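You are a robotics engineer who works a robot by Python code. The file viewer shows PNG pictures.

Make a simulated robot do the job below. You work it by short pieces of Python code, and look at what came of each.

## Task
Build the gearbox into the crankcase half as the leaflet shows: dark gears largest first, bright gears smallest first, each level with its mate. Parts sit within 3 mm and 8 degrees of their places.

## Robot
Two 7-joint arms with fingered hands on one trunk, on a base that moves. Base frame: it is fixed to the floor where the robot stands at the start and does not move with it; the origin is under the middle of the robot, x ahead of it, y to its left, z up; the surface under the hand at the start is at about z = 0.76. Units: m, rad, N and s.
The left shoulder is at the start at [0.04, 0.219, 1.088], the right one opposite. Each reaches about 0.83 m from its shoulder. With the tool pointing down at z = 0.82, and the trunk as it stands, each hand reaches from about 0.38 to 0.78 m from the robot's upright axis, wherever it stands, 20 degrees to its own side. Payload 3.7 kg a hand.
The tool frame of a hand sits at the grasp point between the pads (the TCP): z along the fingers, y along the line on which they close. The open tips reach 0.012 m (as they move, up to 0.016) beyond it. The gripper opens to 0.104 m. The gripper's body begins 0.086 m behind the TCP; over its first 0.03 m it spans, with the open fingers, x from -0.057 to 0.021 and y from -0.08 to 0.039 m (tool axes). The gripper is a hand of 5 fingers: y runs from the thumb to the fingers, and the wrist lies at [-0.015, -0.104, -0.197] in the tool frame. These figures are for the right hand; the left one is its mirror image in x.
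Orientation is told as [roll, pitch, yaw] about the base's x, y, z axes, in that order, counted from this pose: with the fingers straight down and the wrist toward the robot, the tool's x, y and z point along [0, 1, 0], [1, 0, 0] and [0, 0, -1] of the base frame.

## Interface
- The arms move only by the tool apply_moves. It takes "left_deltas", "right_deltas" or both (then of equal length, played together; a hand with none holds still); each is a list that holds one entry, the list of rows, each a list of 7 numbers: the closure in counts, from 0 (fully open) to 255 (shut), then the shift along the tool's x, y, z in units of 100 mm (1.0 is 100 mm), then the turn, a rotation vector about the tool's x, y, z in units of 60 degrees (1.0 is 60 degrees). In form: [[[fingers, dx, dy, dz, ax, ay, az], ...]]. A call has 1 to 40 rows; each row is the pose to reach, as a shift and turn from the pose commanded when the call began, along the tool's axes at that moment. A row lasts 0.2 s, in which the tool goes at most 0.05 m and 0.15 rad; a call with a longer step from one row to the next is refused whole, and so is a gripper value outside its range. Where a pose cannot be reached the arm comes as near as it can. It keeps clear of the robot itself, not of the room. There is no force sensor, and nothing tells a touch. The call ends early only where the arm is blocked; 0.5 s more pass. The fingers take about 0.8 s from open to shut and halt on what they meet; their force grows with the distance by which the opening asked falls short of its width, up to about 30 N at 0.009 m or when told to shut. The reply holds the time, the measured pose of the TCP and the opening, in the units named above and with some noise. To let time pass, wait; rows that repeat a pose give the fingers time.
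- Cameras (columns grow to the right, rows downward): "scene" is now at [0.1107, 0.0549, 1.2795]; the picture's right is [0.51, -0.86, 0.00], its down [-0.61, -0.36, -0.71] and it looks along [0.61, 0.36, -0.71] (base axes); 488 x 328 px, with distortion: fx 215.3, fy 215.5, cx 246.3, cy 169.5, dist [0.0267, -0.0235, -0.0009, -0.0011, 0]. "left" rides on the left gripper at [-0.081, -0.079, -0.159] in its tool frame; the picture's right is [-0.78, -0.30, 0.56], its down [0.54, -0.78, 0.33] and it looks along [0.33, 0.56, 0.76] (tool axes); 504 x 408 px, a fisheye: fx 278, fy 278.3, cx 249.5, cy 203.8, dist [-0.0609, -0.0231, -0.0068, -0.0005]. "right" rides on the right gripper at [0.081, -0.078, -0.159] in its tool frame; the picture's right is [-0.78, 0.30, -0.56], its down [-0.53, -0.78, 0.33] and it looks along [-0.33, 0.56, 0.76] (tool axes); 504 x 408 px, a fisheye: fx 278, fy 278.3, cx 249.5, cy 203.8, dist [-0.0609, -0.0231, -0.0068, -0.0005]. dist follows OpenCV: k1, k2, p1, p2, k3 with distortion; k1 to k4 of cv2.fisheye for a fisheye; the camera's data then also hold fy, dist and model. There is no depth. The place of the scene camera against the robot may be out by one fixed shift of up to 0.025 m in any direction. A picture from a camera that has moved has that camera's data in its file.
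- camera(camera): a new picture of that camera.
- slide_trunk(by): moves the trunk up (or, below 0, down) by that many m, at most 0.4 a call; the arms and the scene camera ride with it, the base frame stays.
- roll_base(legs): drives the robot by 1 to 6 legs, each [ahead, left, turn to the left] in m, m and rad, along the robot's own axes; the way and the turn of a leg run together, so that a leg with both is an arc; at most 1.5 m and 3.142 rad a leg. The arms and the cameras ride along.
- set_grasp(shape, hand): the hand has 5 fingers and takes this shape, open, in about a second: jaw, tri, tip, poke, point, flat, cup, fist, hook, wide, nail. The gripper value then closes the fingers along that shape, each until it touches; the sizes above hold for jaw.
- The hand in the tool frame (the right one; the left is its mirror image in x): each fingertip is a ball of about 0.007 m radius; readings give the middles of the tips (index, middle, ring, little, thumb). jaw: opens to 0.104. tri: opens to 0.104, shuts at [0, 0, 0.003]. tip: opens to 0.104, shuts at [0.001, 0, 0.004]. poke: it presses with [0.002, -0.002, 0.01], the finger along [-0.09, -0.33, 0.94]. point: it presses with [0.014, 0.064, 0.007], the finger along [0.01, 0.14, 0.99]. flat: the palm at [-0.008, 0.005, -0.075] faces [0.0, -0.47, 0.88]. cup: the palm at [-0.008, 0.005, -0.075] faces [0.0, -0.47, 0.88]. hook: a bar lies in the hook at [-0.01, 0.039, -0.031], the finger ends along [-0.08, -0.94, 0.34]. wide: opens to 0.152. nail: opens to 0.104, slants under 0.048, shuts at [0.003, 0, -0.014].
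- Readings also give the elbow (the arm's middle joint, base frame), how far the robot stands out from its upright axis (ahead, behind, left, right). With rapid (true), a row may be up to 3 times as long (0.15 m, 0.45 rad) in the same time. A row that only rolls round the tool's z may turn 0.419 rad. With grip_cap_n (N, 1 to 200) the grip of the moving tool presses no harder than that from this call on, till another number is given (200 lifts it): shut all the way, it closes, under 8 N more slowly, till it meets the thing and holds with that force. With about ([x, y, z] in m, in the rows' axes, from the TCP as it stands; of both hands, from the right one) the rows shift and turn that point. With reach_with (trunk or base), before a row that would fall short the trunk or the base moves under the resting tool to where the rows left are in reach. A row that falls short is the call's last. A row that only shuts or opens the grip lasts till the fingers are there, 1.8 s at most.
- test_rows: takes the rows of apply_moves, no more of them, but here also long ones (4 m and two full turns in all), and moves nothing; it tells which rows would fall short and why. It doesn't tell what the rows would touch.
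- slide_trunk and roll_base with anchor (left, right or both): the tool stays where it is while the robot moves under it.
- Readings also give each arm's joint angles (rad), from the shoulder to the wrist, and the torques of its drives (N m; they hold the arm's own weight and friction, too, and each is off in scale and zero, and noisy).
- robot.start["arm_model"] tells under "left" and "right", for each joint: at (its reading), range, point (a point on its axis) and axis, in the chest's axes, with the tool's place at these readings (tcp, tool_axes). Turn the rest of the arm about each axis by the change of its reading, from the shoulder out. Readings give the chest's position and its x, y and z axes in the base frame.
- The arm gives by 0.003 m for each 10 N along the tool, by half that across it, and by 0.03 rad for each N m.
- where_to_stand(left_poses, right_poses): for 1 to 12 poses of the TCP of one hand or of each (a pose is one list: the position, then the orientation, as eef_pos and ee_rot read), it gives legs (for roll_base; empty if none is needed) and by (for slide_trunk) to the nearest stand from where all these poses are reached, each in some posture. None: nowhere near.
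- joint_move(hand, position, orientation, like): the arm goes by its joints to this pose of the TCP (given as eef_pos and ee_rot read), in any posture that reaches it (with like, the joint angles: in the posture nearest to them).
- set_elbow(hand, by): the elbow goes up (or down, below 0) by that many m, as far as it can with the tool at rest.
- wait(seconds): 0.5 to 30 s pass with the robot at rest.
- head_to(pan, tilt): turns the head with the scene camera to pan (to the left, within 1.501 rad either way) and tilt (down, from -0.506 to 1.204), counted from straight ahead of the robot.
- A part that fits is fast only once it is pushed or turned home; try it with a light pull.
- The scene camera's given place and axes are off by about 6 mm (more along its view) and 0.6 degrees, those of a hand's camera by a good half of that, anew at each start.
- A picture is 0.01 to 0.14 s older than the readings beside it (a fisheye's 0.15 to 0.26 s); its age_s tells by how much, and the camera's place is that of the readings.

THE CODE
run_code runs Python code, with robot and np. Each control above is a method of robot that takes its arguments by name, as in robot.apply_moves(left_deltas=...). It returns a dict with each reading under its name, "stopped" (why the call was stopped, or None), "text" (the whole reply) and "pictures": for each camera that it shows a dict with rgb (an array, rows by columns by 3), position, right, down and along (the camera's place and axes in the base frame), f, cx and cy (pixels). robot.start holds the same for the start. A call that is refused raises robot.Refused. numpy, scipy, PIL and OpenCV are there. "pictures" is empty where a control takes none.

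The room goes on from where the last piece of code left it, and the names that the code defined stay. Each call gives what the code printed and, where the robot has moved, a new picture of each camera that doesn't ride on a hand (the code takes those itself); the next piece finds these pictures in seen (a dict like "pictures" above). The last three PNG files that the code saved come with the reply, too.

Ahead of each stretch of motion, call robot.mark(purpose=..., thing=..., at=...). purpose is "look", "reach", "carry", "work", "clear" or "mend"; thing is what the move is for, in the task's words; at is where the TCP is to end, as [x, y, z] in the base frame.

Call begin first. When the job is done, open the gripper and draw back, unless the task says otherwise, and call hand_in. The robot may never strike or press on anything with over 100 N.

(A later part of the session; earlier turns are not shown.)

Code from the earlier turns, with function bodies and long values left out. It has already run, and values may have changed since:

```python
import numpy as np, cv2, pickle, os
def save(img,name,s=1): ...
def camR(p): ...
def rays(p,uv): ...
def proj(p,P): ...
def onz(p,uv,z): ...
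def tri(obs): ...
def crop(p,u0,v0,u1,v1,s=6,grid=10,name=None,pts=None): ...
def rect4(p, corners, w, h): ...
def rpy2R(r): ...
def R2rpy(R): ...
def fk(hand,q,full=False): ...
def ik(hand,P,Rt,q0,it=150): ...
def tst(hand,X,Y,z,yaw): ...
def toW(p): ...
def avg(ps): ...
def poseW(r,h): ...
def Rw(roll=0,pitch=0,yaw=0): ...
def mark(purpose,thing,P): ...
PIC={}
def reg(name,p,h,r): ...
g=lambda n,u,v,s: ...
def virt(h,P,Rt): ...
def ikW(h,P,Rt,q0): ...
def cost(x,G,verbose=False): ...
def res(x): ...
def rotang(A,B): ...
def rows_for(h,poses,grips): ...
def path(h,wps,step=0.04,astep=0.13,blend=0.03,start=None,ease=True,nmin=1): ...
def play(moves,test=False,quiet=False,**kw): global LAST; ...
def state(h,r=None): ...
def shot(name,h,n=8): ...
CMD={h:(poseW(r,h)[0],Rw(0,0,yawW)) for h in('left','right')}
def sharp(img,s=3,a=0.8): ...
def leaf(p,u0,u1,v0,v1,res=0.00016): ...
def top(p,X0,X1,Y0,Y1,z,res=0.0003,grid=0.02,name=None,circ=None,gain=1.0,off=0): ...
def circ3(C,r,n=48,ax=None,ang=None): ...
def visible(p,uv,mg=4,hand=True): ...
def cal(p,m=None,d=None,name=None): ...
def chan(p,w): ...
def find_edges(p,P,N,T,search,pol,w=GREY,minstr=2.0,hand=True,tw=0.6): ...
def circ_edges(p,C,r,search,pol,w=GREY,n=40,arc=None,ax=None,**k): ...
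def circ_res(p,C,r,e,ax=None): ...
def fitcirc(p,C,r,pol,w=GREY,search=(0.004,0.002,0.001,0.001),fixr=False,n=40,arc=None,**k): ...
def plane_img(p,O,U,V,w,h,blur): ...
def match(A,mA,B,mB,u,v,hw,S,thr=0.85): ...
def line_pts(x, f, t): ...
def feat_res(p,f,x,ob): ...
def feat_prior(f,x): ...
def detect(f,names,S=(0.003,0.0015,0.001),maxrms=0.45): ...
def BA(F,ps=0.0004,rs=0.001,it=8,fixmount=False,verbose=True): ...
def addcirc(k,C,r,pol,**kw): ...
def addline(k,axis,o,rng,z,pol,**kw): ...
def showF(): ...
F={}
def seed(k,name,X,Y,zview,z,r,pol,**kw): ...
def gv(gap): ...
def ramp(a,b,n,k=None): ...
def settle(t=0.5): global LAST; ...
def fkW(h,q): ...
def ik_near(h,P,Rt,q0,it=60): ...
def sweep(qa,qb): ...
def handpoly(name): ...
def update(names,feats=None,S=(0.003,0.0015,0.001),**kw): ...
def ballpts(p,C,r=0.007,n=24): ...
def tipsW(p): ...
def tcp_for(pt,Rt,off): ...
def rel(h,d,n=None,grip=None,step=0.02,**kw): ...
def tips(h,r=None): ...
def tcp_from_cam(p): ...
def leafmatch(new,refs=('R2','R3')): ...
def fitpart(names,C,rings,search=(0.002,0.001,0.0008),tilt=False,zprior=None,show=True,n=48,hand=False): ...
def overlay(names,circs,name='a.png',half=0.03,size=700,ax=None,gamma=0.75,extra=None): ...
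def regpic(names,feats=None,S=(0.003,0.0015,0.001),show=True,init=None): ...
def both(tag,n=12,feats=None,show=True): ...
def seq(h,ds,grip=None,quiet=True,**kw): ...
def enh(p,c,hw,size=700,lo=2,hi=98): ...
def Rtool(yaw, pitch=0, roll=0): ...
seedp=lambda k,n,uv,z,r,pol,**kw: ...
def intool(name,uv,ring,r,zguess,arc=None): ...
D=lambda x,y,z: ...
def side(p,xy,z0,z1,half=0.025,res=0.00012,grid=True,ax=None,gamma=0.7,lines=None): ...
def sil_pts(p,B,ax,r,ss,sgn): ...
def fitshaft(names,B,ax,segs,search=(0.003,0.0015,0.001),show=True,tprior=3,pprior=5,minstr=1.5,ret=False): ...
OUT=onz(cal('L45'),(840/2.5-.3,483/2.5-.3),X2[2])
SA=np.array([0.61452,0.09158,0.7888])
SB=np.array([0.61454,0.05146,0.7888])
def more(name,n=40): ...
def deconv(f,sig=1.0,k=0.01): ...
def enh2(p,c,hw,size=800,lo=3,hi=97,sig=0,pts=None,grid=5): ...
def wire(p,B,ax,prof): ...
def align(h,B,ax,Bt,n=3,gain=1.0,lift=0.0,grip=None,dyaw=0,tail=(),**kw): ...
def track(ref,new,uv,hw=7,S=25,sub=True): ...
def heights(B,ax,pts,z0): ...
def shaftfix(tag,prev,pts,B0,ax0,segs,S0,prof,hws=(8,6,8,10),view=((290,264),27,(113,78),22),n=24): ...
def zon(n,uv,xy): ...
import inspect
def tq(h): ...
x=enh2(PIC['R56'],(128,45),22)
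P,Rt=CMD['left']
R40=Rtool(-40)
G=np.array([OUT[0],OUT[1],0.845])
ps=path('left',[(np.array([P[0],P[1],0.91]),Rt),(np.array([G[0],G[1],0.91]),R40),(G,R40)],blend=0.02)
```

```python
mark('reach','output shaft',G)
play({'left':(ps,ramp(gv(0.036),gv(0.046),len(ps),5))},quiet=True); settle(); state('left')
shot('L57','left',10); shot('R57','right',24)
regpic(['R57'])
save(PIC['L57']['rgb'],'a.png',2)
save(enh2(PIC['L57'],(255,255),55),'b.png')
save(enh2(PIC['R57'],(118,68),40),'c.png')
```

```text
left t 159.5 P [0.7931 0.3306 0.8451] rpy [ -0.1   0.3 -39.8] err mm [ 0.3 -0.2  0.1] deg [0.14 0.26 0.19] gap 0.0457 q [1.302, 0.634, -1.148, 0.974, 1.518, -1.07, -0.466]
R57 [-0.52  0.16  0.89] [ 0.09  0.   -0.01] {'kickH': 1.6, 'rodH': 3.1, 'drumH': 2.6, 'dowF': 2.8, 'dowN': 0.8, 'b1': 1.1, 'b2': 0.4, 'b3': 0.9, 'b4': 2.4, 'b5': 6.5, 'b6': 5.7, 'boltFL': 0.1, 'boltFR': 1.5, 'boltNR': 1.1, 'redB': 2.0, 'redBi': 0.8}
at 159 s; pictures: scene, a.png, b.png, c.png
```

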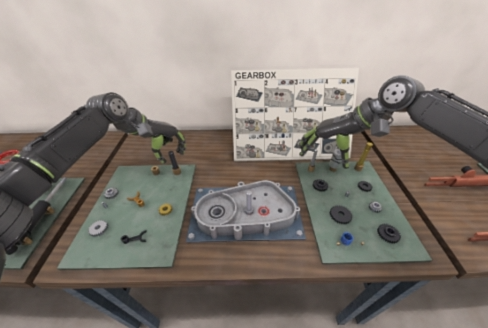

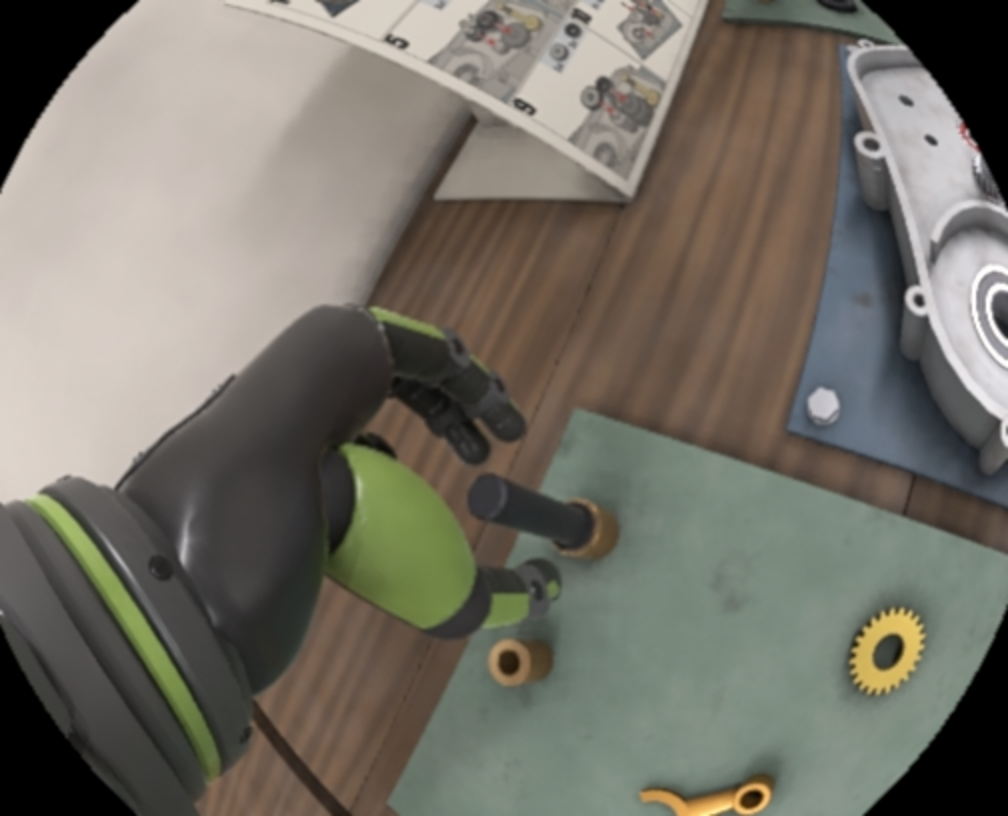

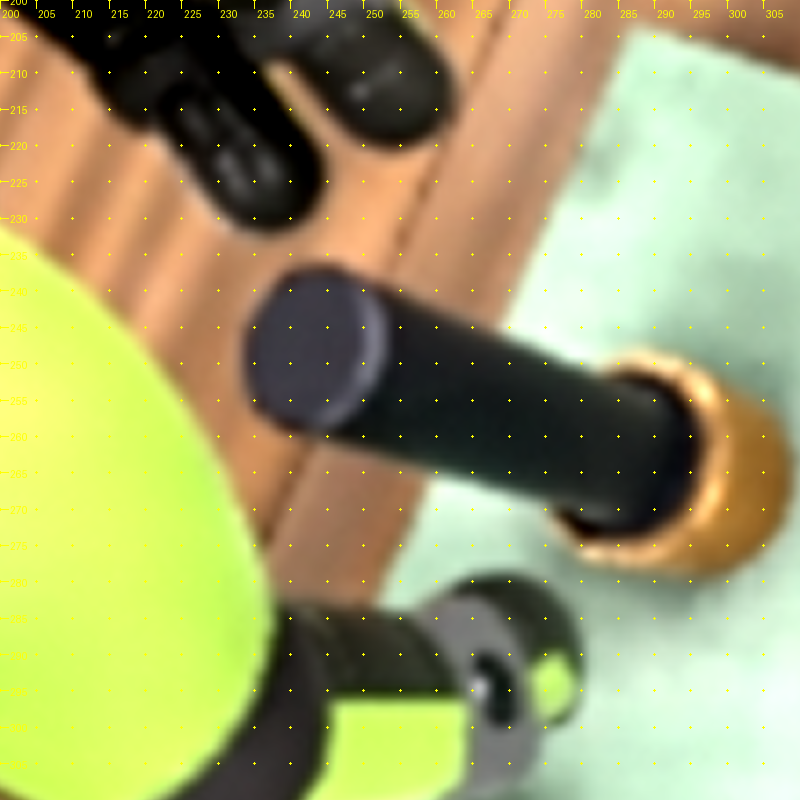

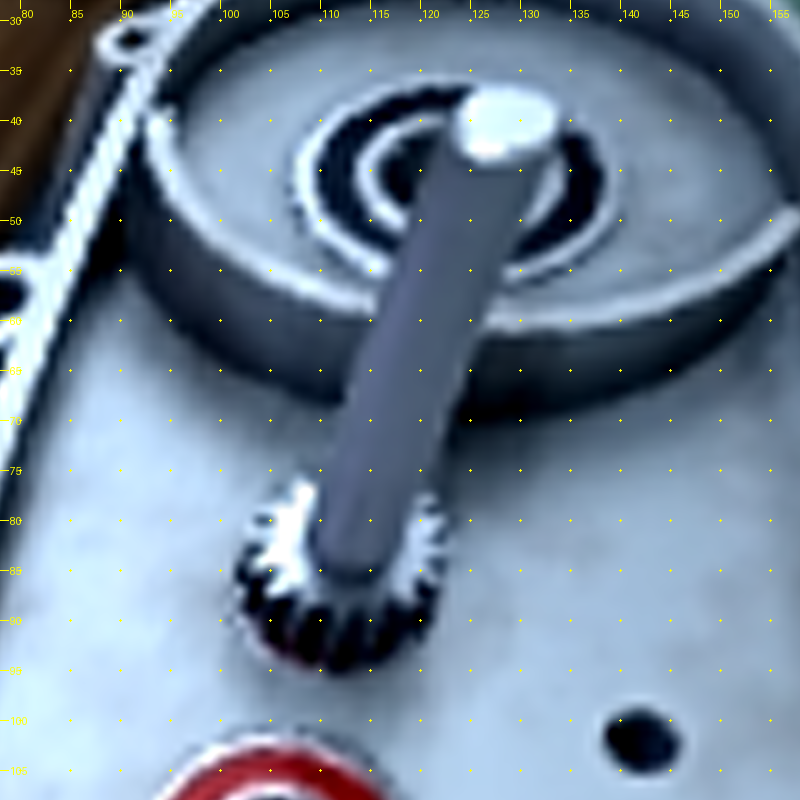

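```python
p=cal('L57')
print(zon('R57',(112.8,82.3),SA[:2]))
print(fitcirc(p,np.array([OUT[0],OUT[1],0.856]),0.008,0))
for uv,z in (((243.2,247.8),0.856),((286.5,262.5),0.790)):
    X=onz(p,uv,z); print(np.round(X,4))
print(tcp_from_cam(p))
print(PIC['L57']['tcp'])
print(tips('left'))
c=cal('R57'); print(proj(c,OUT), tri([(p,(243.2,247.8)),(c,(243,4))]))
save(enh2(PIC['R57'],(232,20),25),'a.png')
```

```text
(np.float64(10.7), np.float64(0.04))
{'C': array([0.79382662, 0.33185042, 0.856     ]), 'r': np.float64(0.008151585102939781), 'rms': np.float64(0.133124173284514), 'n': 17, 'e': array([[  2.35619449, 245.09854175, 258.54063219,   6.51636076],
       [  2.51327412, 246.74847452, 258.02115651,  11.41556168],
       [  2.67035376, 248.13302617, 256.88860167,  10.74930954],
       [  2.82743339, 249.54789576, 255.6616341 ,   9.27814865],
       [  2.98451302, 250.64257555, 254.07986326,  10.01450634],
       [  3.14159265, 251.56083501, 252.35502871,  13.11351585],
       [  3.29867229, 252.24118037, 250.5102889 ,  12.95562649],
       [  3.45575192, 252.87054527, 248.63463526,  12.82739162],
       [  3.61283155, 253.05587341, 246.68972039,  13.43592262],
       [  3.76991118, 252.96891482, 244.78437964,  12.88122082],
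       [  3.92699082, 252.54063053, 242.99204713,  10.99409676],
       [  4.08407045, 251.75299726, 241.41645884,   8.7604847 ],
       [  4.39822972, 250.57097068, 238.16986215,  10.97292805],
       [  4.55530935, 248.99088023, 237.50602305,  15.44696808],
       [  4.71238898, 247.57676867, 236.92392001,  17.62012863],
       [  4.86946861, 246.22007614, 236.27249941,  17.6342659 ],
       [  5.02654825, 244.71704927, 236.02776511,  17.41857529]]), 'res': array([ 0.20163314, -0.08994877,  0.00504194, -0.12144362, -0.03979474,  0.00517553,  0.057151  , -0.09350355, -0.05696636, -0.017508  ,  0.0998584 ,  0.34036167, -0.47540812,  0.0404023 ,
        0.2076519 , -0.02175646, -0.12145145])}
[0.7937 0.3319 0.856 ]
[0.7942 0.3318 0.79  ]
(array([0.79357253, 0.33130327, 0.84435081]), array([[ 0.63974606,  0.76857581, -0.00402496],
       [ 0.76858622, -0.63974018,  0.00277797],
       [-0.00043984, -0.00487073, -0.99998804]]))
(array([0.79312033, 0.33061409, 0.8451    ]), array([[ 0.64025965,  0.76814549, -0.00448102],
       [ 0.76815791, -0.64025581,  0.00243315],
       [-0.00099999, -0.00499998, -0.999987  ]]))
[[0.81053761 0.30437492 0.84085805]
 [0.82141111 0.3183545  0.84124335]
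 [0.76983485 0.35080071 0.84285343]]
[[241.62794701   3.20109086]] (array([0.79592916, 0.33193255, 0.8546824 ]), [[-1.3, -0.7], [-0.5, 0.0]])
at 159 s; pictures: a.png
```

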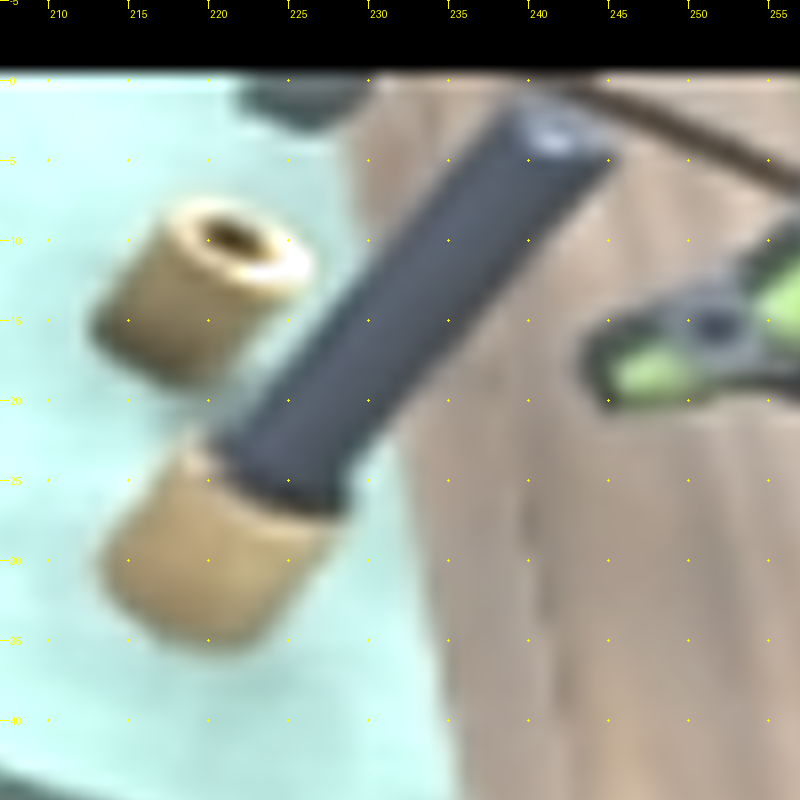

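```python
P,Rt=CMD['left']
play({'left':([(P,Rt)],[255])},quiet=True,grip_cap_n=10); settle(); state('left')
print(np.round((tips('left')-P)@Rt*1e3,1))
shot('L58','left',10)
save(enh2(PIC['L58'],(262,255),55),'b.png')
```

```text
left t 162.6 P [0.7939 0.329  0.8456] rpy [ -0.1   0.3 -39.8] err mm [ 1.1 -1.8  0.6] deg [0.14 0.26 0.19] gap 0.009 q [1.3, 0.635, -1.148, 0.979, 1.517, -1.07, -0.461]
[[ -9.4   9.1   3.1]
 [  8.   11.5   3.5]
 [  0.3 -13.3   2.5]]
at 163 s; pictures: scene, b.png
```

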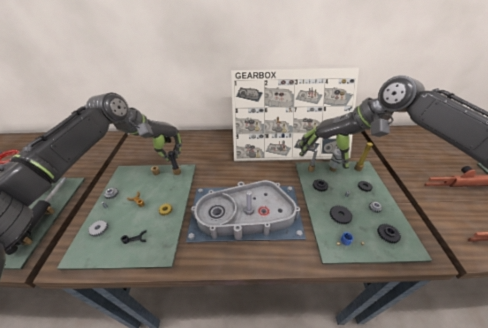

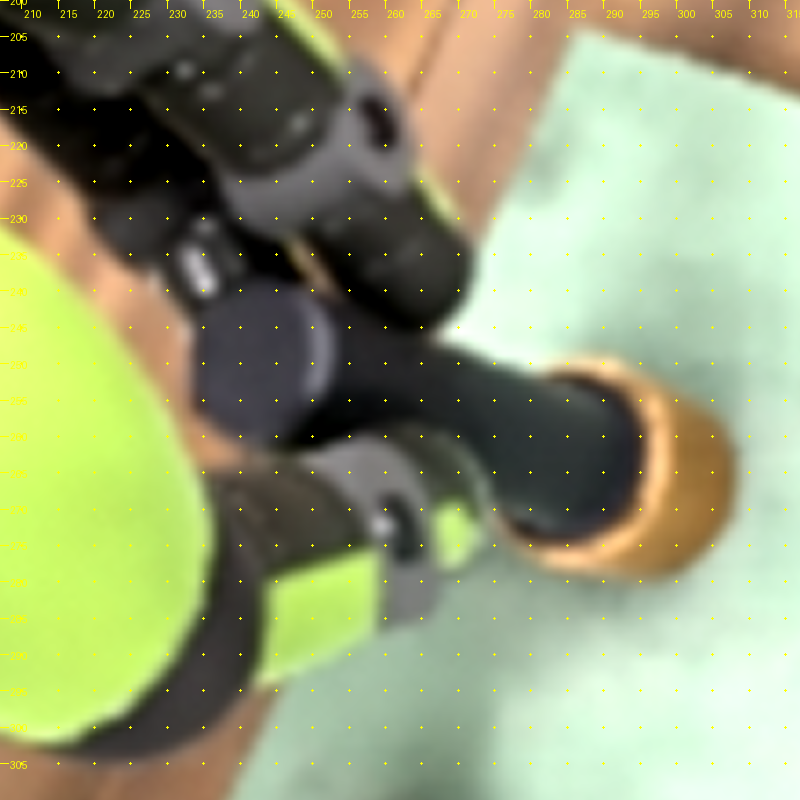

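```python
P,Rt=CMD['left']
H=np.array([SB[0],SB[1],0.876])
up=[(P+np.array([-0.0003,0.0004,z]),Rt) for z in (0.005,0.013,0.024)]
ps=up+path('left',[(np.array([P[0],P[1],0.905]),Rt),(np.array([0.675,0.075,0.905]),Rt),(np.array([H[0],H[1],0.902]),Rt),(H,Rt)],blend=0.015,start=up[-1],step=0.035)
print(np.round([p[0] for p in ps],3))
mark('carry','output shaft',(H[0],H[1],0.846))
play({'left':(ps,None)},quiet=True); settle(); state('left')
print(np.round((tips('left')-CMD['left'][0])@Rt*1e3,1))
both('59',n=24)
save(enh2(PIC['L59'],(275,255),55),'a.png')
save(enh2(PIC['R59'],(115,80),50),'b.png')
```

```text
[[0.793 0.331 0.85 ]
 [0.793 0.331 0.858]
 [0.793 0.331 0.869]
 [0.793 0.331 0.885]
 [0.787 0.319 0.905]
 [0.773 0.289 0.905]
 [0.759 0.258 0.905]
 [0.745 0.228 0.905]
 [0.732 0.198 0.905]
 [0.718 0.167 0.905]
 [0.704 0.137 0.905]
 [0.69  0.107 0.905]
 [0.674 0.078 0.905]
 [0.645 0.063 0.904]
 [0.618 0.053 0.898]
 [0.615 0.051 0.884]
 [0.615 0.051 0.876]]
left t 167.4 P [0.6148 0.0521 0.8755] rpy [ -0.    0.3 -39.8] err mm [ 0.2  0.7 -0.5] deg [0.18 0.22 0.19] gap 0.0096 q [1.347, 0.417, -1.347, 1.826, 0.991, -1.246, 0.717]
[[ -7.4   6.4   4.5]
 [  9.9   9.5   3.8]
 [  0.1 -13.9   3.4]]
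L59 [-0.15  0.02  0.45] [ 0.08 -0.01 -0.01] {'kickH': 3.6, 'crank': 9.1, 'dowN': 1.2, 'b1': 2.5, 'b4': 5.4, 'b5': 2.6, 'boltFL': 0.5, 'boltFR': 1.0, 'boltNR': 1.8, 'redB': 14.5}
R59 [-0.2   0.62 -0.28] [ 0.01 -0.02 -0.02] {'kickH': 4.1, 'rodH': 2.2, 'drumH': 3.0, 'dowF': 1.2, 'dowN': 1.9, 'b2': 0.8, 'b3': 1.3, 'b4': 0.6, 'b5': 2.6, 'b6': 4.5, 'boltFR': 0.7, 'boltNR': 1.2, 'redB': 5.0, 'redBi': 0.8}
at 167 s; pictures: scene, a.png, b.png
```

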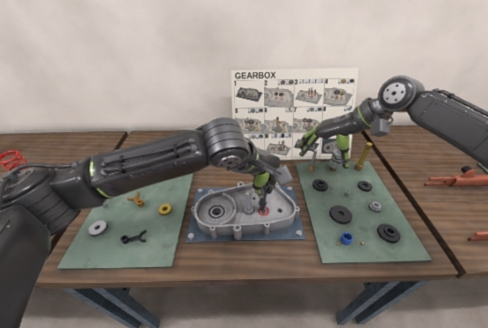

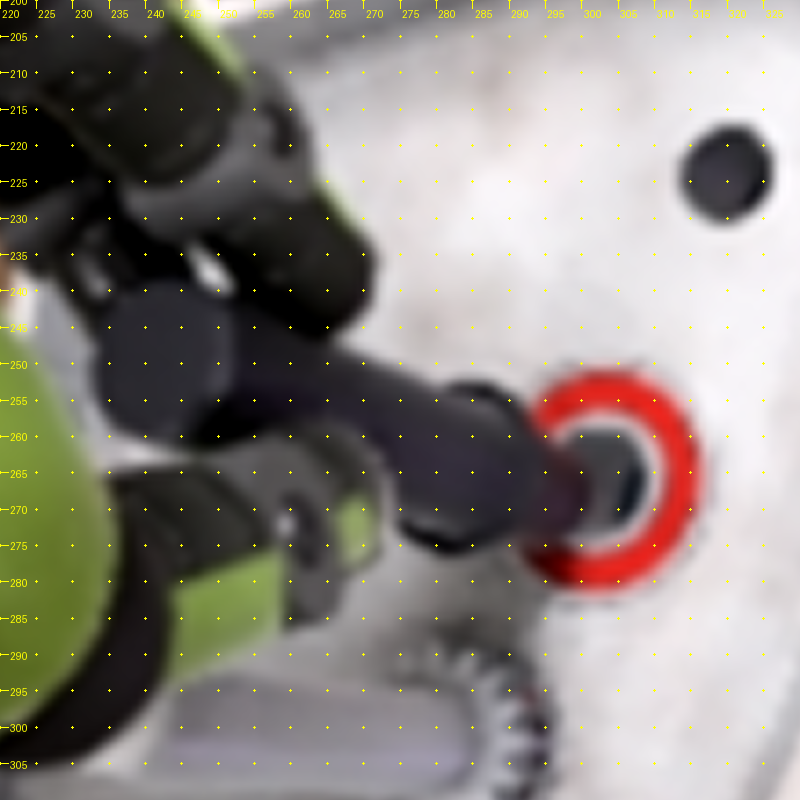

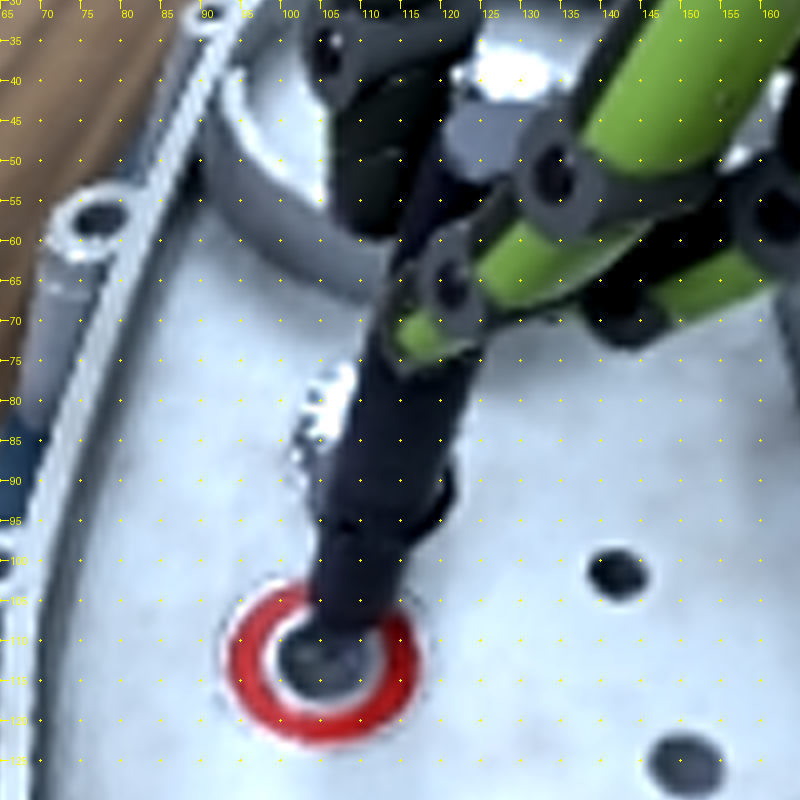

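```python
names=[k for k,v in globals().items() if not k.startswith('_') and not callable(v) and isinstance(v,(list,tuple,dict)) and k not in ('F','PIC','LAST','seen','In','Out')]
for k in names[-25:]:
    print(k, str(globals()[k])[:330].replace('\n',' '))
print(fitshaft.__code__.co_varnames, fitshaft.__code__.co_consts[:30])
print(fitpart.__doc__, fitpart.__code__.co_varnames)
print(wire.__doc__, overlay.__doc__, fitcirc.__doc__)
```

```text
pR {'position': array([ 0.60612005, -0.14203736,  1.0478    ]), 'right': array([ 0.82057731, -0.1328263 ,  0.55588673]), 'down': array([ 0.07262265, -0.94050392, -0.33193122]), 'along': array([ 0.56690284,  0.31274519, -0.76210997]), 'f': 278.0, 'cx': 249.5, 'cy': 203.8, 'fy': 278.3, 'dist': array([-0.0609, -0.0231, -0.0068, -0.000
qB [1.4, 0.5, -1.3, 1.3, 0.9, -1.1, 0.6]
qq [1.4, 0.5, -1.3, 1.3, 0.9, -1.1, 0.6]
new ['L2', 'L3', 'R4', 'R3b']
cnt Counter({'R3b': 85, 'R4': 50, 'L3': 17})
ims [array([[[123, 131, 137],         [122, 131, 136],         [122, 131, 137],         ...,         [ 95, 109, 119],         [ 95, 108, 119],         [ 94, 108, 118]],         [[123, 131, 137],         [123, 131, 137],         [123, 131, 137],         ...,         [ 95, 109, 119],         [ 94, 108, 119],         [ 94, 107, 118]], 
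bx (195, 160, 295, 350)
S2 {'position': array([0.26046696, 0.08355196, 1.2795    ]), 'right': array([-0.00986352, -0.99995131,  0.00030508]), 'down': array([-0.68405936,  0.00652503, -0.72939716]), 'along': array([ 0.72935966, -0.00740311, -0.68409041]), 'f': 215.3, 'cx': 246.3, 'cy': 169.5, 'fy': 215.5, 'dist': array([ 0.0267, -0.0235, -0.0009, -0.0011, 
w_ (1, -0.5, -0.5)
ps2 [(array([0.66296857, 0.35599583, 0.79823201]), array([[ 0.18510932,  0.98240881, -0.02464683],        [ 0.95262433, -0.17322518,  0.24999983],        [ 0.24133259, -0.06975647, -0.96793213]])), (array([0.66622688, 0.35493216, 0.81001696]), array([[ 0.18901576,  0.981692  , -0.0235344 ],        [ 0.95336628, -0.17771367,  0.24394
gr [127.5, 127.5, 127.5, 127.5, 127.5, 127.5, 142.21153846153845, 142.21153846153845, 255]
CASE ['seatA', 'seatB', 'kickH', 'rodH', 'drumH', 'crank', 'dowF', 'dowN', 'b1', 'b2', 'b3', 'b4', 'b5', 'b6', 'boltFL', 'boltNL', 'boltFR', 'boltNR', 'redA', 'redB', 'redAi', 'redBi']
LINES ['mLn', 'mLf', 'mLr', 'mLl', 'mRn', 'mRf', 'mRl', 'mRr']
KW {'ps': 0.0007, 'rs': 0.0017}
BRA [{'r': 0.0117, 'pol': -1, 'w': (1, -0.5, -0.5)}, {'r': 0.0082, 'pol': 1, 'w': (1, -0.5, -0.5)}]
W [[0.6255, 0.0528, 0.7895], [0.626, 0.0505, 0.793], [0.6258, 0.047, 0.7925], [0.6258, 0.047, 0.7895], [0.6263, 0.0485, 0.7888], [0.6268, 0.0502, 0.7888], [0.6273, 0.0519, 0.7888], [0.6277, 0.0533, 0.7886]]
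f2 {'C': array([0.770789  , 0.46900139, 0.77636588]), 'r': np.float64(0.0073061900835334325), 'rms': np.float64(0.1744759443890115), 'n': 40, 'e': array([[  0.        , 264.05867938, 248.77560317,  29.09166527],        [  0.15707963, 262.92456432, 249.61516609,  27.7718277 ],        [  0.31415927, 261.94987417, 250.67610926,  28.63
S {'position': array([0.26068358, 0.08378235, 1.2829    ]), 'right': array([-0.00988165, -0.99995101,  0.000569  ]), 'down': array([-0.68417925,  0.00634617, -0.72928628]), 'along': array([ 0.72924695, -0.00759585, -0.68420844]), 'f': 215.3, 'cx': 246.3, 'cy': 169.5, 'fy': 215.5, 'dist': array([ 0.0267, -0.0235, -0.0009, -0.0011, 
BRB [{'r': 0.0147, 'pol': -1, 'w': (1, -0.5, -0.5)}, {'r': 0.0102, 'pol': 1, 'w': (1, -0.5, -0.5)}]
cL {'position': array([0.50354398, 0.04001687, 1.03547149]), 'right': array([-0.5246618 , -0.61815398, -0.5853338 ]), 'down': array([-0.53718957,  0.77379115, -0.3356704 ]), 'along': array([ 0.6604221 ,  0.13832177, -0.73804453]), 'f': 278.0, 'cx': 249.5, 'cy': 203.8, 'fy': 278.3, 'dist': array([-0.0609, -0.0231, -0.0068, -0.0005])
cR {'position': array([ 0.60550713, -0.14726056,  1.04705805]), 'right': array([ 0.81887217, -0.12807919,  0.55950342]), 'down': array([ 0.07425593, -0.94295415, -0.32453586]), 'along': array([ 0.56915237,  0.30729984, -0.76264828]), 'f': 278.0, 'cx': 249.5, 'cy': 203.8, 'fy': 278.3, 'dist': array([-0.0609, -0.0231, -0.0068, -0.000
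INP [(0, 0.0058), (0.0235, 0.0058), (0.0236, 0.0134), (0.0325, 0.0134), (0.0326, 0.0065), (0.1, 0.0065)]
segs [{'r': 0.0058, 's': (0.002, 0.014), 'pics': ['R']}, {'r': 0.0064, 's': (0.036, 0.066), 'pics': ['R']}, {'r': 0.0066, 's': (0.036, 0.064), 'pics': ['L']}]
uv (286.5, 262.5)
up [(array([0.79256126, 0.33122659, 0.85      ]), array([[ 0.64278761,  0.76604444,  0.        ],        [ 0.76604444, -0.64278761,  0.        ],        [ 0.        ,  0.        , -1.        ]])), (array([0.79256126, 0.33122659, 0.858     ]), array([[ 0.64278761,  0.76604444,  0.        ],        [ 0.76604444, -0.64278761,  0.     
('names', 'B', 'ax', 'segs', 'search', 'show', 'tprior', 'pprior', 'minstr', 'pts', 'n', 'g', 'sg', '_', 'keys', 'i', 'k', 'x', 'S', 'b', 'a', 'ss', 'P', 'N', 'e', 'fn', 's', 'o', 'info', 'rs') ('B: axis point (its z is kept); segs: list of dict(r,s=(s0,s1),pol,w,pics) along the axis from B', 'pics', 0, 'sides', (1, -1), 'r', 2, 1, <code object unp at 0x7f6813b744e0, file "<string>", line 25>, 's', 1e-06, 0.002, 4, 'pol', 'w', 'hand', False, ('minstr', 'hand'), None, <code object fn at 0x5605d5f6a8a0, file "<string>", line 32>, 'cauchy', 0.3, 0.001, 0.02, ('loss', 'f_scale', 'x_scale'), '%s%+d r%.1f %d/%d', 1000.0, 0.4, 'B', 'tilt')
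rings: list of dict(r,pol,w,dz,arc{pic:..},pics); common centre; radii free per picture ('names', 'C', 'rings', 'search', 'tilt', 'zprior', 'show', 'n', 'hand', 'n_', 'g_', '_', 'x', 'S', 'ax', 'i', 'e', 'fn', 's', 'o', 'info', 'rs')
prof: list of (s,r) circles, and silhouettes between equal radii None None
at 167 s; pictures: none, as the robot has not moved
```

```python
F['redB']['gone']=True;F['redBi']['gone']=True; F['redA']['gone']=True;F['redAi']['gone']=True
F['redB']['gone']=False
regpic(['L59','R59'])
cL,cR=cal('L59'),cal('R59')
T,res=tri([(cL,(242.4,250.3)),(cR,(126,46.8))]); print(np.round(T,4),res)
C,res=tri([(cL,(283.3,264.3)),(cR,(112.6,91.0))]); print(np.round(C,4),res)
ax=(T-C)/np.linalg.norm(T-C); print(np.degrees(ax[:2]))
B=C-ax*0.022
OUTP=[(0,0.0072),(0.021,0.0072),(0.0211,0.0105),(0.023,0.0105),(0.0231,0.008),(0.089,0.008)]
segs=[dict(r=0.0073,s=(0.002,0.012),pics=['R']),dict(r=0.008,s=(0.034,0.046),pics=['R']),dict(r=0.008,s=(0.035,0.055),pics=['L'])]
try:
    o=fitshaft(['L59','R59'],B,ax,segs,pts=[('L59',(242.4,250.3),0.089),('R59',(126,46.8),0.089)])
    print(o)
except Exception as e:
    import traceback; traceback.print_exc()
w1=wire(cL,B,ax,OUTP); print(type(w1), np.shape(w1))
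save(enh2(PIC['L59'],(275,258),45,pts=wire(cL,B,ax,OUTP),hi=80),'a.png')
save(enh2(PIC['R59'],(112,82),42,pts=wire(cR,B,ax,OUTP),hi=80),'b.png')
```

```text
L59 [-0.15  0.02  0.45] [ 0.08 -0.01 -0.01] {'kickH': 3.6, 'crank': 9.1, 'dowN': 1.2, 'b1': 2.5, 'b4': 5.4, 'b5': 2.6, 'boltFL': 0.5, 'boltFR': 1.0, 'boltNR': 1.8, 'redB': 14.5}
R59 [-0.19  0.62 -0.26] [ 0.01 -0.02 -0.02] {'kickH': 4.1, 'rodH': 2.2, 'drumH': 3.0, 'dowF': 1.2, 'dowN': 1.9, 'b2': 0.9, 'b3': 1.3, 'b4': 0.6, 'b5': 2.6, 'b6': 4.5, 'boltFR': 0.7, 'boltNR': 1.2, 'redB': 5.0}
[0.6136 0.0544 0.8875] [[0.1, -0.0], [0.1, -0.1]]
[0.616  0.0552 0.8231] [[0.1, -0.0], [0.1, -0.0]]
[-2.10865029 -0.69765807]
Traceback (most recent call last):
  File "code99", line 12, in <module>
    o=fitshaft(['L59','R59'],B,ax,segs,pts=[('L59',(242.4,250.3),0.089),('R59',(126,46.8),0.089)])
  File "<string>", line 41, in fitshaft
  File "<string>", line 38, in fn
ValueError: not enough values to unpack (expected 4, got 3)
<class 'numpy.ndarray'> (300, 2)
at 167 s; pictures: a.png, b.png
```

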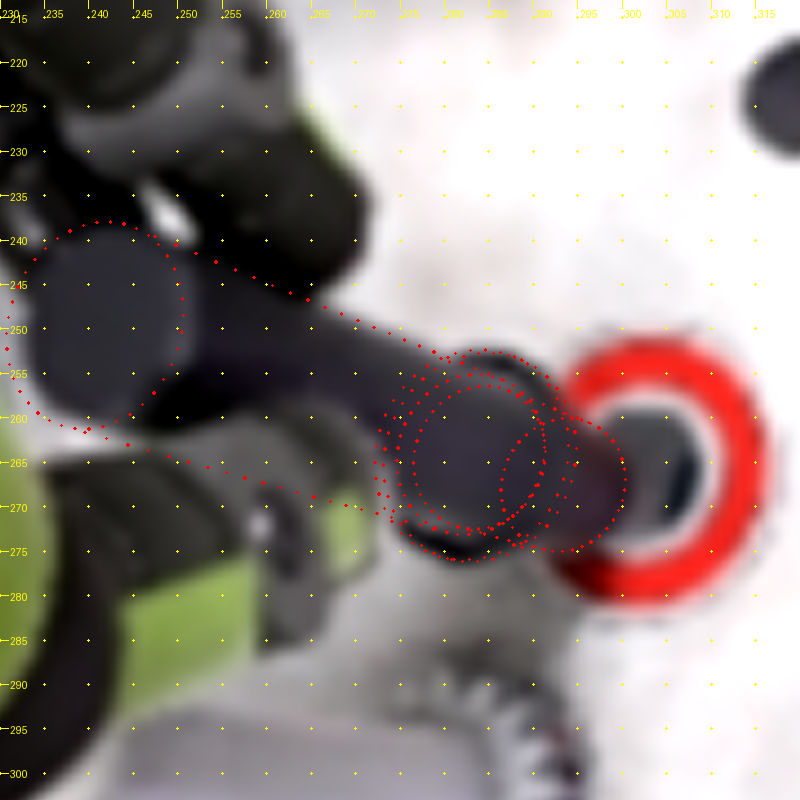

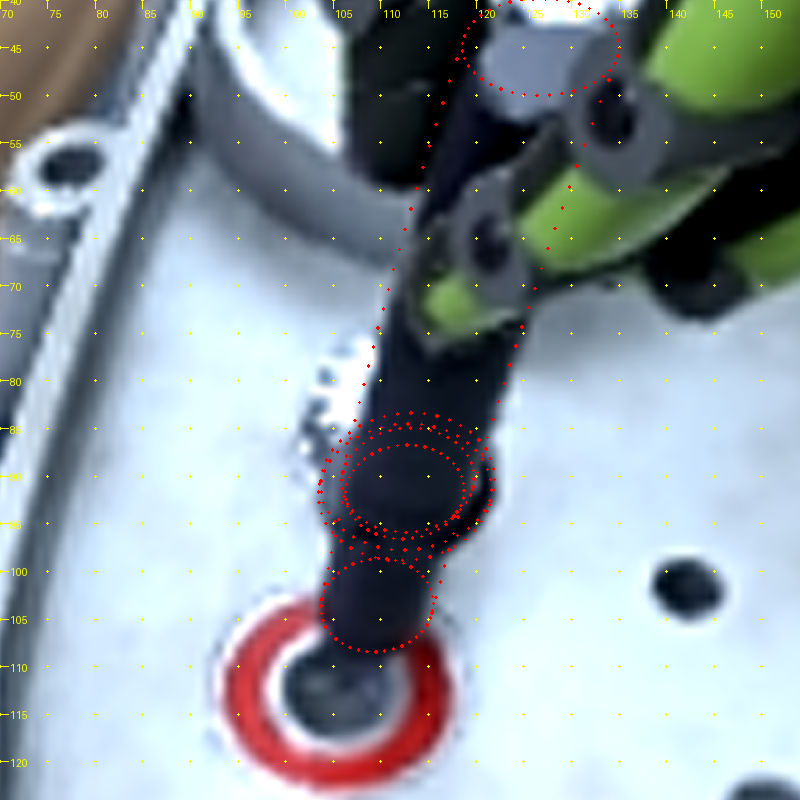

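```python
from scipy.optimize import least_squares
from scipy import ndimage as ndi
import cv2
def basis(ax):
    e1=np.cross([0,1.,0],ax); e1/=np.linalg.norm(e1); return e1,np.cross(ax,e1)
def insolid(X,B,ax,solids,eps=0.0):
    d=X-B; s=d@ax; r=np.sqrt(np.maximum((d*d).sum(-1)-s*s,0)); o=np.zeros(s.shape,bool)
    for (s0,s1,ro,ri) in solids:
        o|=(s>s0+eps)&(s<s1-eps)&(r<ro-eps)&((r>ri+eps)|(ri==0))
    return o
def rev_samples(p,B,ax,solids,items,n=40):
    """items: ('c',s,r[,opts]) circles, ('l',s0,s1,r[,opts]) silhouettes. returns list of (item idx, s, r, angle|side)"""
    c=p['position']; e1,e2=basis(ax); out=[]
    for i,it in enumerate(items):
        if it[0]=='c':
            for a in np.arange(n)*2*np.pi/n: out.append((i,it[1],it[2],a,0))
        else:
            for s in np.arange(it[1],it[2]+1e-6,0.0015):
                for sd in (1,-1): out.append((i,s,it[3],0,sd))
    return np.array(out)
def rev_pts(p,B,ax,S,dr=0):
    c=p['position']; e1,e2=basis(ax); v=c-B; vx,vy=v@e1,v@e2; D=np.hypot(vx,vy); a0=np.arctan2(vy,vx)
    r=S[:,2]+dr
    a=np.where(S[:,4]==0,S[:,3],a0+S[:,4]*np.arccos(np.clip(r/D,-1,1)))
    u=np.cos(a)[:,None]*e1+np.sin(a)[:,None]*e2
    X=B+S[:,1:2]*ax+r[:,None]*u
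    t=np.where((S[:,4]==0)[:,None],np.cross(ax,u),ax)
    return X,u,t
def visible(p,X,B,ax,solids):
    c=p['position']; d=c-X; d/=np.linalg.norm(d,axis=1,keepdims=True)
    ts=np.arange(0.0008,0.09,0.0005)
    return ~insolid(X[:,None,:]+ts[None,:,None]*d[:,None,:],B,ax,solids,0.00015).any(1)
def edge1(img,uv,nr,S,pol=0,w=None):
    ts=np.arange(-S-1,S+1.01,0.25); out=np.full(len(uv),np.nan); st=np.zeros(len(uv))
    tg=np.stack([-nr[:,1],nr[:,0]],1); prof=0
    for o in (-0.7,0,0.7):
        Q=uv[:,None,:]+ts[None,:,None]*nr[:,None,:]+o*tg[:,None,:]
        prof=prof+np.stack([ndi.map_coordinates(img[...,k],[Q[...,1],Q[...,0]],order=1,mode='nearest') for k in range(3)],-1)/3
    g=ndi.gaussian_filter1d(prof,2.0,axis=1,order=1)*4
    if w is None and pol==0: m=np.linalg.norm(g,axis=-1)/np.sqrt(3)
    else:
        m=g@np.array(w if w is not None else (1/3,1/3,1/3)); m=np.abs(m) if pol==0 else m*pol
    for i in range(len(uv)):
        k=np.where((m[i,1:-1]>m[i,:-2])&(m[i,1:-1]>=m[i,2:])&(np.abs(ts[1:-1])<=S)&(m[i,1:-1]>0))[0]+1
        if len(k)==0: continue
        j=k[np.argmax(m[i,k]*np.exp(-0.5*(ts[k]/(0.8*S))**2))]
        a,b,c=m[i,j-1:j+2]; out[i]=ts[j]+0.25*0.5*(a-c)/(a-2*b+c); st[i]=b
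    return out,st
def fitrev(names,B,ax,solids,items,excl={},search=(2.5,1.5,1.0),tprior=4,zprior=3,pts=(),minstr=3,show=True,ownhand=True,n=40):
    """opts dict: pol (outward brightening +1), w, pics ('L'/'R'), free (own radius offset), inner (need not be on the outline)"""
    B=np.array(B,float); ax=np.array(ax,float); ax/=np.linalg.norm(ax); B0=B.copy(); t0=ax[:2]/ax[2]
    cs={nm:cal(nm) for nm in names}; ni=len(items)
    x=np.r_[B,t0,np.zeros(ni*len(names))]
    def un(x): a=np.array([x[3],x[4],1.]); return x[:3],a/np.linalg.norm(a)
    for Sx in search:
        B,ax=un(x); obs=[]
        for k,nm in enumerate(names):
            p=cs[nm]; S=rev_samples(p,B,ax,solids,items,n); dr=x[5+k*ni+S[:,0].astype(int)]
            X,u,t=rev_pts(p,B,ax,S); ok=visible(p,X,B,ax,solids)
            X,u,t=rev_pts(p,B,ax,S,dr)
            uv=proj(p,X); tg=proj(p,X+t*1e-4)-uv; tg/=np.linalg.norm(tg,axis=1,keepdims=True)
            nr=np.stack([tg[:,1],-tg[:,0]],1); sg=np.sign((nr*(proj(p,X+u*1e-4)-uv)).sum(1)); nr*=sg[:,None]
            for bx in excl.get(nm[0],[]):
                if len(bx)==4 and np.ndim(bx)==1: ok&=~((uv[:,0]>bx[0])&(uv[:,1]>bx[1])&(uv[:,0]<bx[2])&(uv[:,1]<bx[3]))
                else: ok&=np.array([cv2.pointPolygonTest(np.array(bx,np.float32),(float(a),float(b)),False)<0 for a,b in uv])
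            img=np.asarray(PIC[nm].get('rgbf',PIC[nm]['rgb']),float)
            d=np.full(len(S),np.nan); st=np.zeros(len(S))
            for i,it in enumerate(items):
                op=it[-1] if isinstance(it[-1],dict) else {}
                m=ok&(S[:,0]==i)
                if nm[0] not in op.get('pics','LRS'): continue
                if not op.get('inner'):
                    # keep only the outline: the ray just beyond the point must miss the body
                    dd=X-p['position']; dd/=np.linalg.norm(dd,axis=1,keepdims=True); ts=np.arange(0.002,0.09,0.0005)
                    m&=~insolid((X+u*0.0003)[:,None,:]+ts[None,:,None]*dd[:,None,:],B,ax,solids,0.0001).any(1)
                if m.any(): d[m],st[m]=edge1(img,uv[m],nr[m],Sx,op.get('pol',0),op.get('w'))
            m=np.isfinite(d)&(st>minstr)
            obs.append((k,nm,S[m],uv[m]+d[m,None]*nr[m],nr[m],st[m]))
        def fn(x,split=False):
            B,ax=un(x); R=[]
            for k,nm,S,e,nr,st in obs:
                if len(S)==0: R.append(np.zeros(0)); continue
                X,_,_=rev_pts(cs[nm],B,ax,S,x[5+k*ni+S[:,0].astype(int)])
                R.append(((proj(cs[nm],X)-e)*nr).sum(1))
            if split: return R
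            for nm,uv,s,wt in pts: R.append((proj(cs[nm],B+ax*s)[0]-np.array(uv))*wt)
            return np.concatenate(R)
        sig=np.array([0.0015 if (isinstance(it[-1],dict) and it[-1].get('free')) else 0.0003 for it in items]*len(names))
        def f2(x):
            r=fn(x); r=np.sign(r)*0.4*np.sqrt(np.log1p((r/0.4)**2))
            return np.r_[r,0.4*x[5:]/sig,0.4*(x[3:5]-t0)/np.radians(tprior),0.4*(x[2]-B0[2])/(zprior*1e-3),0.4*(x[:2]-B0[:2])/0.01]
        o=least_squares(f2,x,x_scale=np.r_[[1e-3]*3,0.02,0.02,[1e-3]*(ni*len(names))]); x=o.x
    B,ax=un(x); R=fn(x,True)
    cov=np.linalg.inv(o.jac.T@o.jac)*0.4**2; sd=np.sqrt(np.diag(cov))
    if show:
        print('B',np.round(B,5),'tilt deg',np.round(np.degrees(np.arctan(x[3:5])),2),'sd mm',np.round(sd[:3]*1e3,2),np.round(np.degrees(sd[3:5]),2),
          {nm:(int((np.abs(r)<0.5).sum()),len(r)) for (k,nm,*_),r in zip(obs,R)},'dr',np.round(x[5:]*1e3,1).tolist())
    return dict(B=B,ax=ax,obs=obs,R=R,solids=solids,items=items,cs=cs)
def showrev(o,hw=None,files=('a.png','b.png'),**k):
    for (kk,nm,S,e,nr,st),r,fn_ in zip(o['obs'],o['R'],files):
        p=o['cs'][nm]; Sa=rev_samples(p,o['B'],o['ax'],o['solids'],o['items'],72); X,_,_=rev_pts(p,o['B'],o['ax'],Sa)
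        uv=proj(p,X[visible(p,X,o['B'],o['ax'],o['solids'])]); c=np.round((uv.min(0)+uv.max(0))/2).astype(int); h=hw or int((uv.max(0)-uv.min(0)).max()/2+12)
        im=np.ascontiguousarray(enh2(PIC[nm],tuple(c),h,pts=uv,**k)); s=im.shape[0]/(2*h)
        for q,rr in zip(e,r): cv2.circle(im,(int(round((q[0]-c[0]+h)*s)),int(round((q[1]-c[1]+h)*s))),2,(0,255,0) if abs(rr)<0.5 else (255,0,255),-1)
        save(im,fn_)
OUTS=[(0,0.021,0.0072,0),(0.021,0.023,0.0105,0),(0.023,0.0875,0.008,0)]
OUTI=[('c',0,0.0068,dict(pol=1)),('l',0.002,0.02,0.0072,dict(pol=1)),('c',0.021,0.0105,dict(pol=1)),('l',0.024,0.075,0.008,dict(pol=1)),('c',0.0875,0.0075,dict(inner=1,pics='L'))]
EX={'L':[[(246,228),(275,228),(268,249),(246,243)],[(236,262),(255,257),(270,257),(278,270),(275,290),(236,290)]],'R':[(100,30,140,77),(98,76,109,94)]}
o=fitrev(['L59','R59'],B,ax,OUTS,OUTI,EX,pts=[('R59',(126,46.8),0.0875,1)])
showrev(o,hi=80)
```

```text
B [0.61627 0.05556 0.79958] tilt deg [-1.1  -0.99] sd mm [0.12 0.14 0.35] [0.2  0.11] {'L59': (63, 74), 'R59': (45, 49)} dr [0.3, -0.1, -0.1, -0.1, 0.5, 0.3, -0.1, -0.2, 0.1, 0.0]
at 167 s; pictures: a.png, b.png
```

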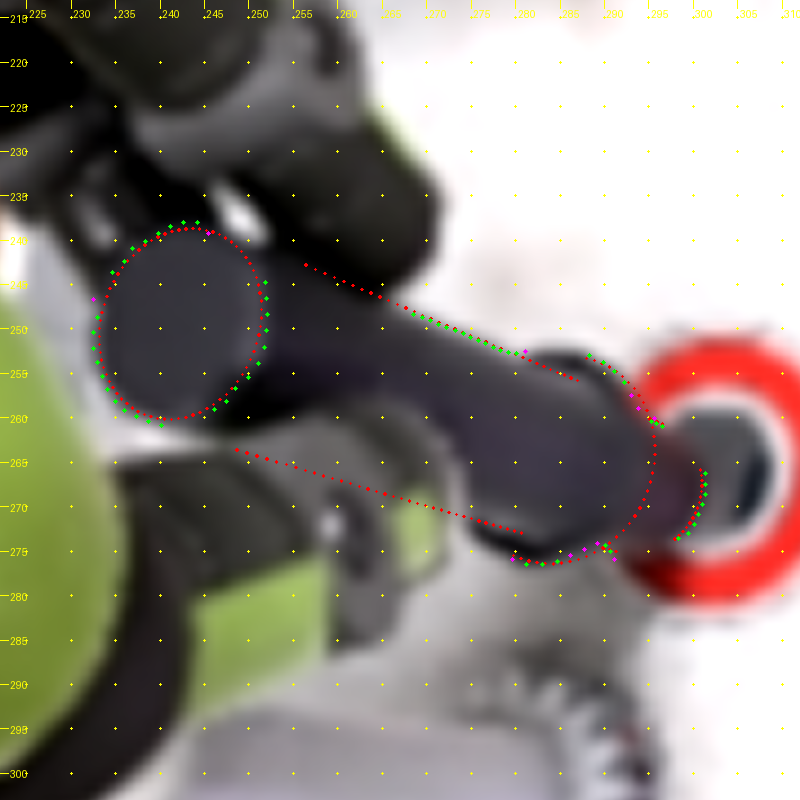

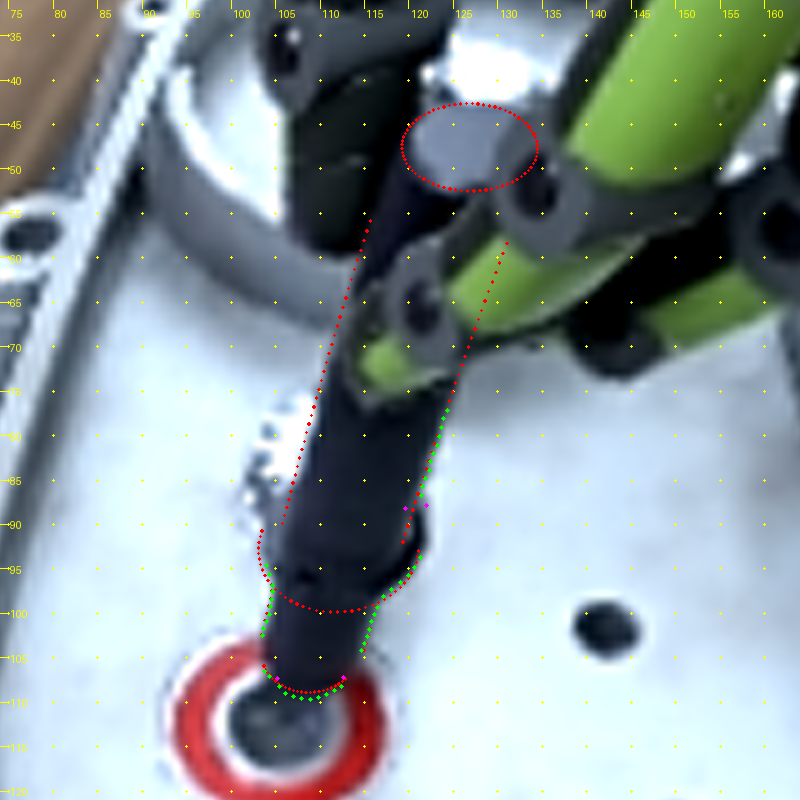

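```python
for nm in ('L59','R59'):
    for r_,pol in ((0.0147,-1),(0.0101,1)):
        f=fitcirc(cal(nm),SB,r_,pol,w=(1,-.5,-.5),search=(0.0015,0.001,0.001))
        print(nm,np.round((f['C']-SB)*1e3,2),round(f['r']*1e3,2),f['n'],round(f['rms'],2))
align('left',o['B'],o['ax'],SB+np.array([0,0,0.003]),n=3)
both('60',n=24)
oB=o
o=fitrev(['L60','R60'],SB+np.array([0,0,0.003]),[0,0,1],OUTS,OUTI,{'L':EX['L'],'R':[(100,30,140,84),(98,76,109,94)]})
showrev(o,hi=80)
```

```text
Traceback (most recent call last):
  File "code101", line 3, in <module>
    f=fitcirc(cal(nm),SB,r_,pol,w=(1,-.5,-.5),search=(0.0015,0.001,0.001))
TypeError: visible() missing 1 required positional argument: 'solids'
at 167 s; pictures: none, as the robot has not moved
```

```python
import types
def allnames(co):
    s=set(co.co_names)
    for c in co.co_consts:
        if isinstance(c,types.CodeType): s|=allnames(c)
    return s
new_={'basis','insolid','rev_samples','rev_pts','visible','edge1','fitrev','showrev','allnames'}
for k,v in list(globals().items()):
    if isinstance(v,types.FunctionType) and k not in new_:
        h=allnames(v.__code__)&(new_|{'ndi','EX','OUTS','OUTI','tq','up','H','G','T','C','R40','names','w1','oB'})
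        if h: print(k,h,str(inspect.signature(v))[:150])
import gc
print([ (o_.__name__,o_.__code__.co_filename) for o_ in gc.get_objects() if isinstance(o_,types.FunctionType) and o_.__name__ in ('visible','basis','edge1') ])
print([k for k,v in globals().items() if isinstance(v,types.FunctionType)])
```

```text
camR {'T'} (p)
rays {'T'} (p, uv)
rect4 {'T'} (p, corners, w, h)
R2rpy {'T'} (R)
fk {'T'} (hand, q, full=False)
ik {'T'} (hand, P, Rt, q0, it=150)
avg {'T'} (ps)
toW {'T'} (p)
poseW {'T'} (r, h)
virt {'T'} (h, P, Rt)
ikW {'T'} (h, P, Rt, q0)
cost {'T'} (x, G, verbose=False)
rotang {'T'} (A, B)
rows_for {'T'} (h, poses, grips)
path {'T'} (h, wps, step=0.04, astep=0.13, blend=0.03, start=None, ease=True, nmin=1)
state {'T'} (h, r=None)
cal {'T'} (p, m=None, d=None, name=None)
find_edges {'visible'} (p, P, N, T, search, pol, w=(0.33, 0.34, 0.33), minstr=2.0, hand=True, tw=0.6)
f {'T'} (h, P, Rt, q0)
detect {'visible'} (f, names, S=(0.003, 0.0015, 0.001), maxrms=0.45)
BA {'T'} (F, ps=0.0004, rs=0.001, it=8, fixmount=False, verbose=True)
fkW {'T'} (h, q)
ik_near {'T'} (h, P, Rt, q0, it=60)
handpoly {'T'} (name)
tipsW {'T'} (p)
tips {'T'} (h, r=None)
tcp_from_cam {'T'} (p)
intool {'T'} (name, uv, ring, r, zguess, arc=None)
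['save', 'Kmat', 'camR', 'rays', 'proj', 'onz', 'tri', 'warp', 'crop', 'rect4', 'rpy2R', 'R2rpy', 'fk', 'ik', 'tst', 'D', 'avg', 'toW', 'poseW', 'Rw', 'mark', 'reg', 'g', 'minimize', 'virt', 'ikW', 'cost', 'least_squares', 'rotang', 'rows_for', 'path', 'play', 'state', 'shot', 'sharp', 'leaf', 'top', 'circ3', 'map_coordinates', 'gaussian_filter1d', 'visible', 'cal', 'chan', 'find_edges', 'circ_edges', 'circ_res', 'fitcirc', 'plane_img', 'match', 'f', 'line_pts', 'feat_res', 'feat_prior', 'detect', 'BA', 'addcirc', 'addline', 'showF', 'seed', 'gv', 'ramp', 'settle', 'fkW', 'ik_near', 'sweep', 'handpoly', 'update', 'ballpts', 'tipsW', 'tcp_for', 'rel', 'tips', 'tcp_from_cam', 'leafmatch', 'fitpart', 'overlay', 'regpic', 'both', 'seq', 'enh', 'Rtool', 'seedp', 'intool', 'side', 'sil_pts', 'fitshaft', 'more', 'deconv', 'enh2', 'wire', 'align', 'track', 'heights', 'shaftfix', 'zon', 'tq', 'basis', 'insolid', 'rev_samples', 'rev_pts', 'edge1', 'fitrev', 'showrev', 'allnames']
at 167 s; pictures: none, as the robot has not moved
```

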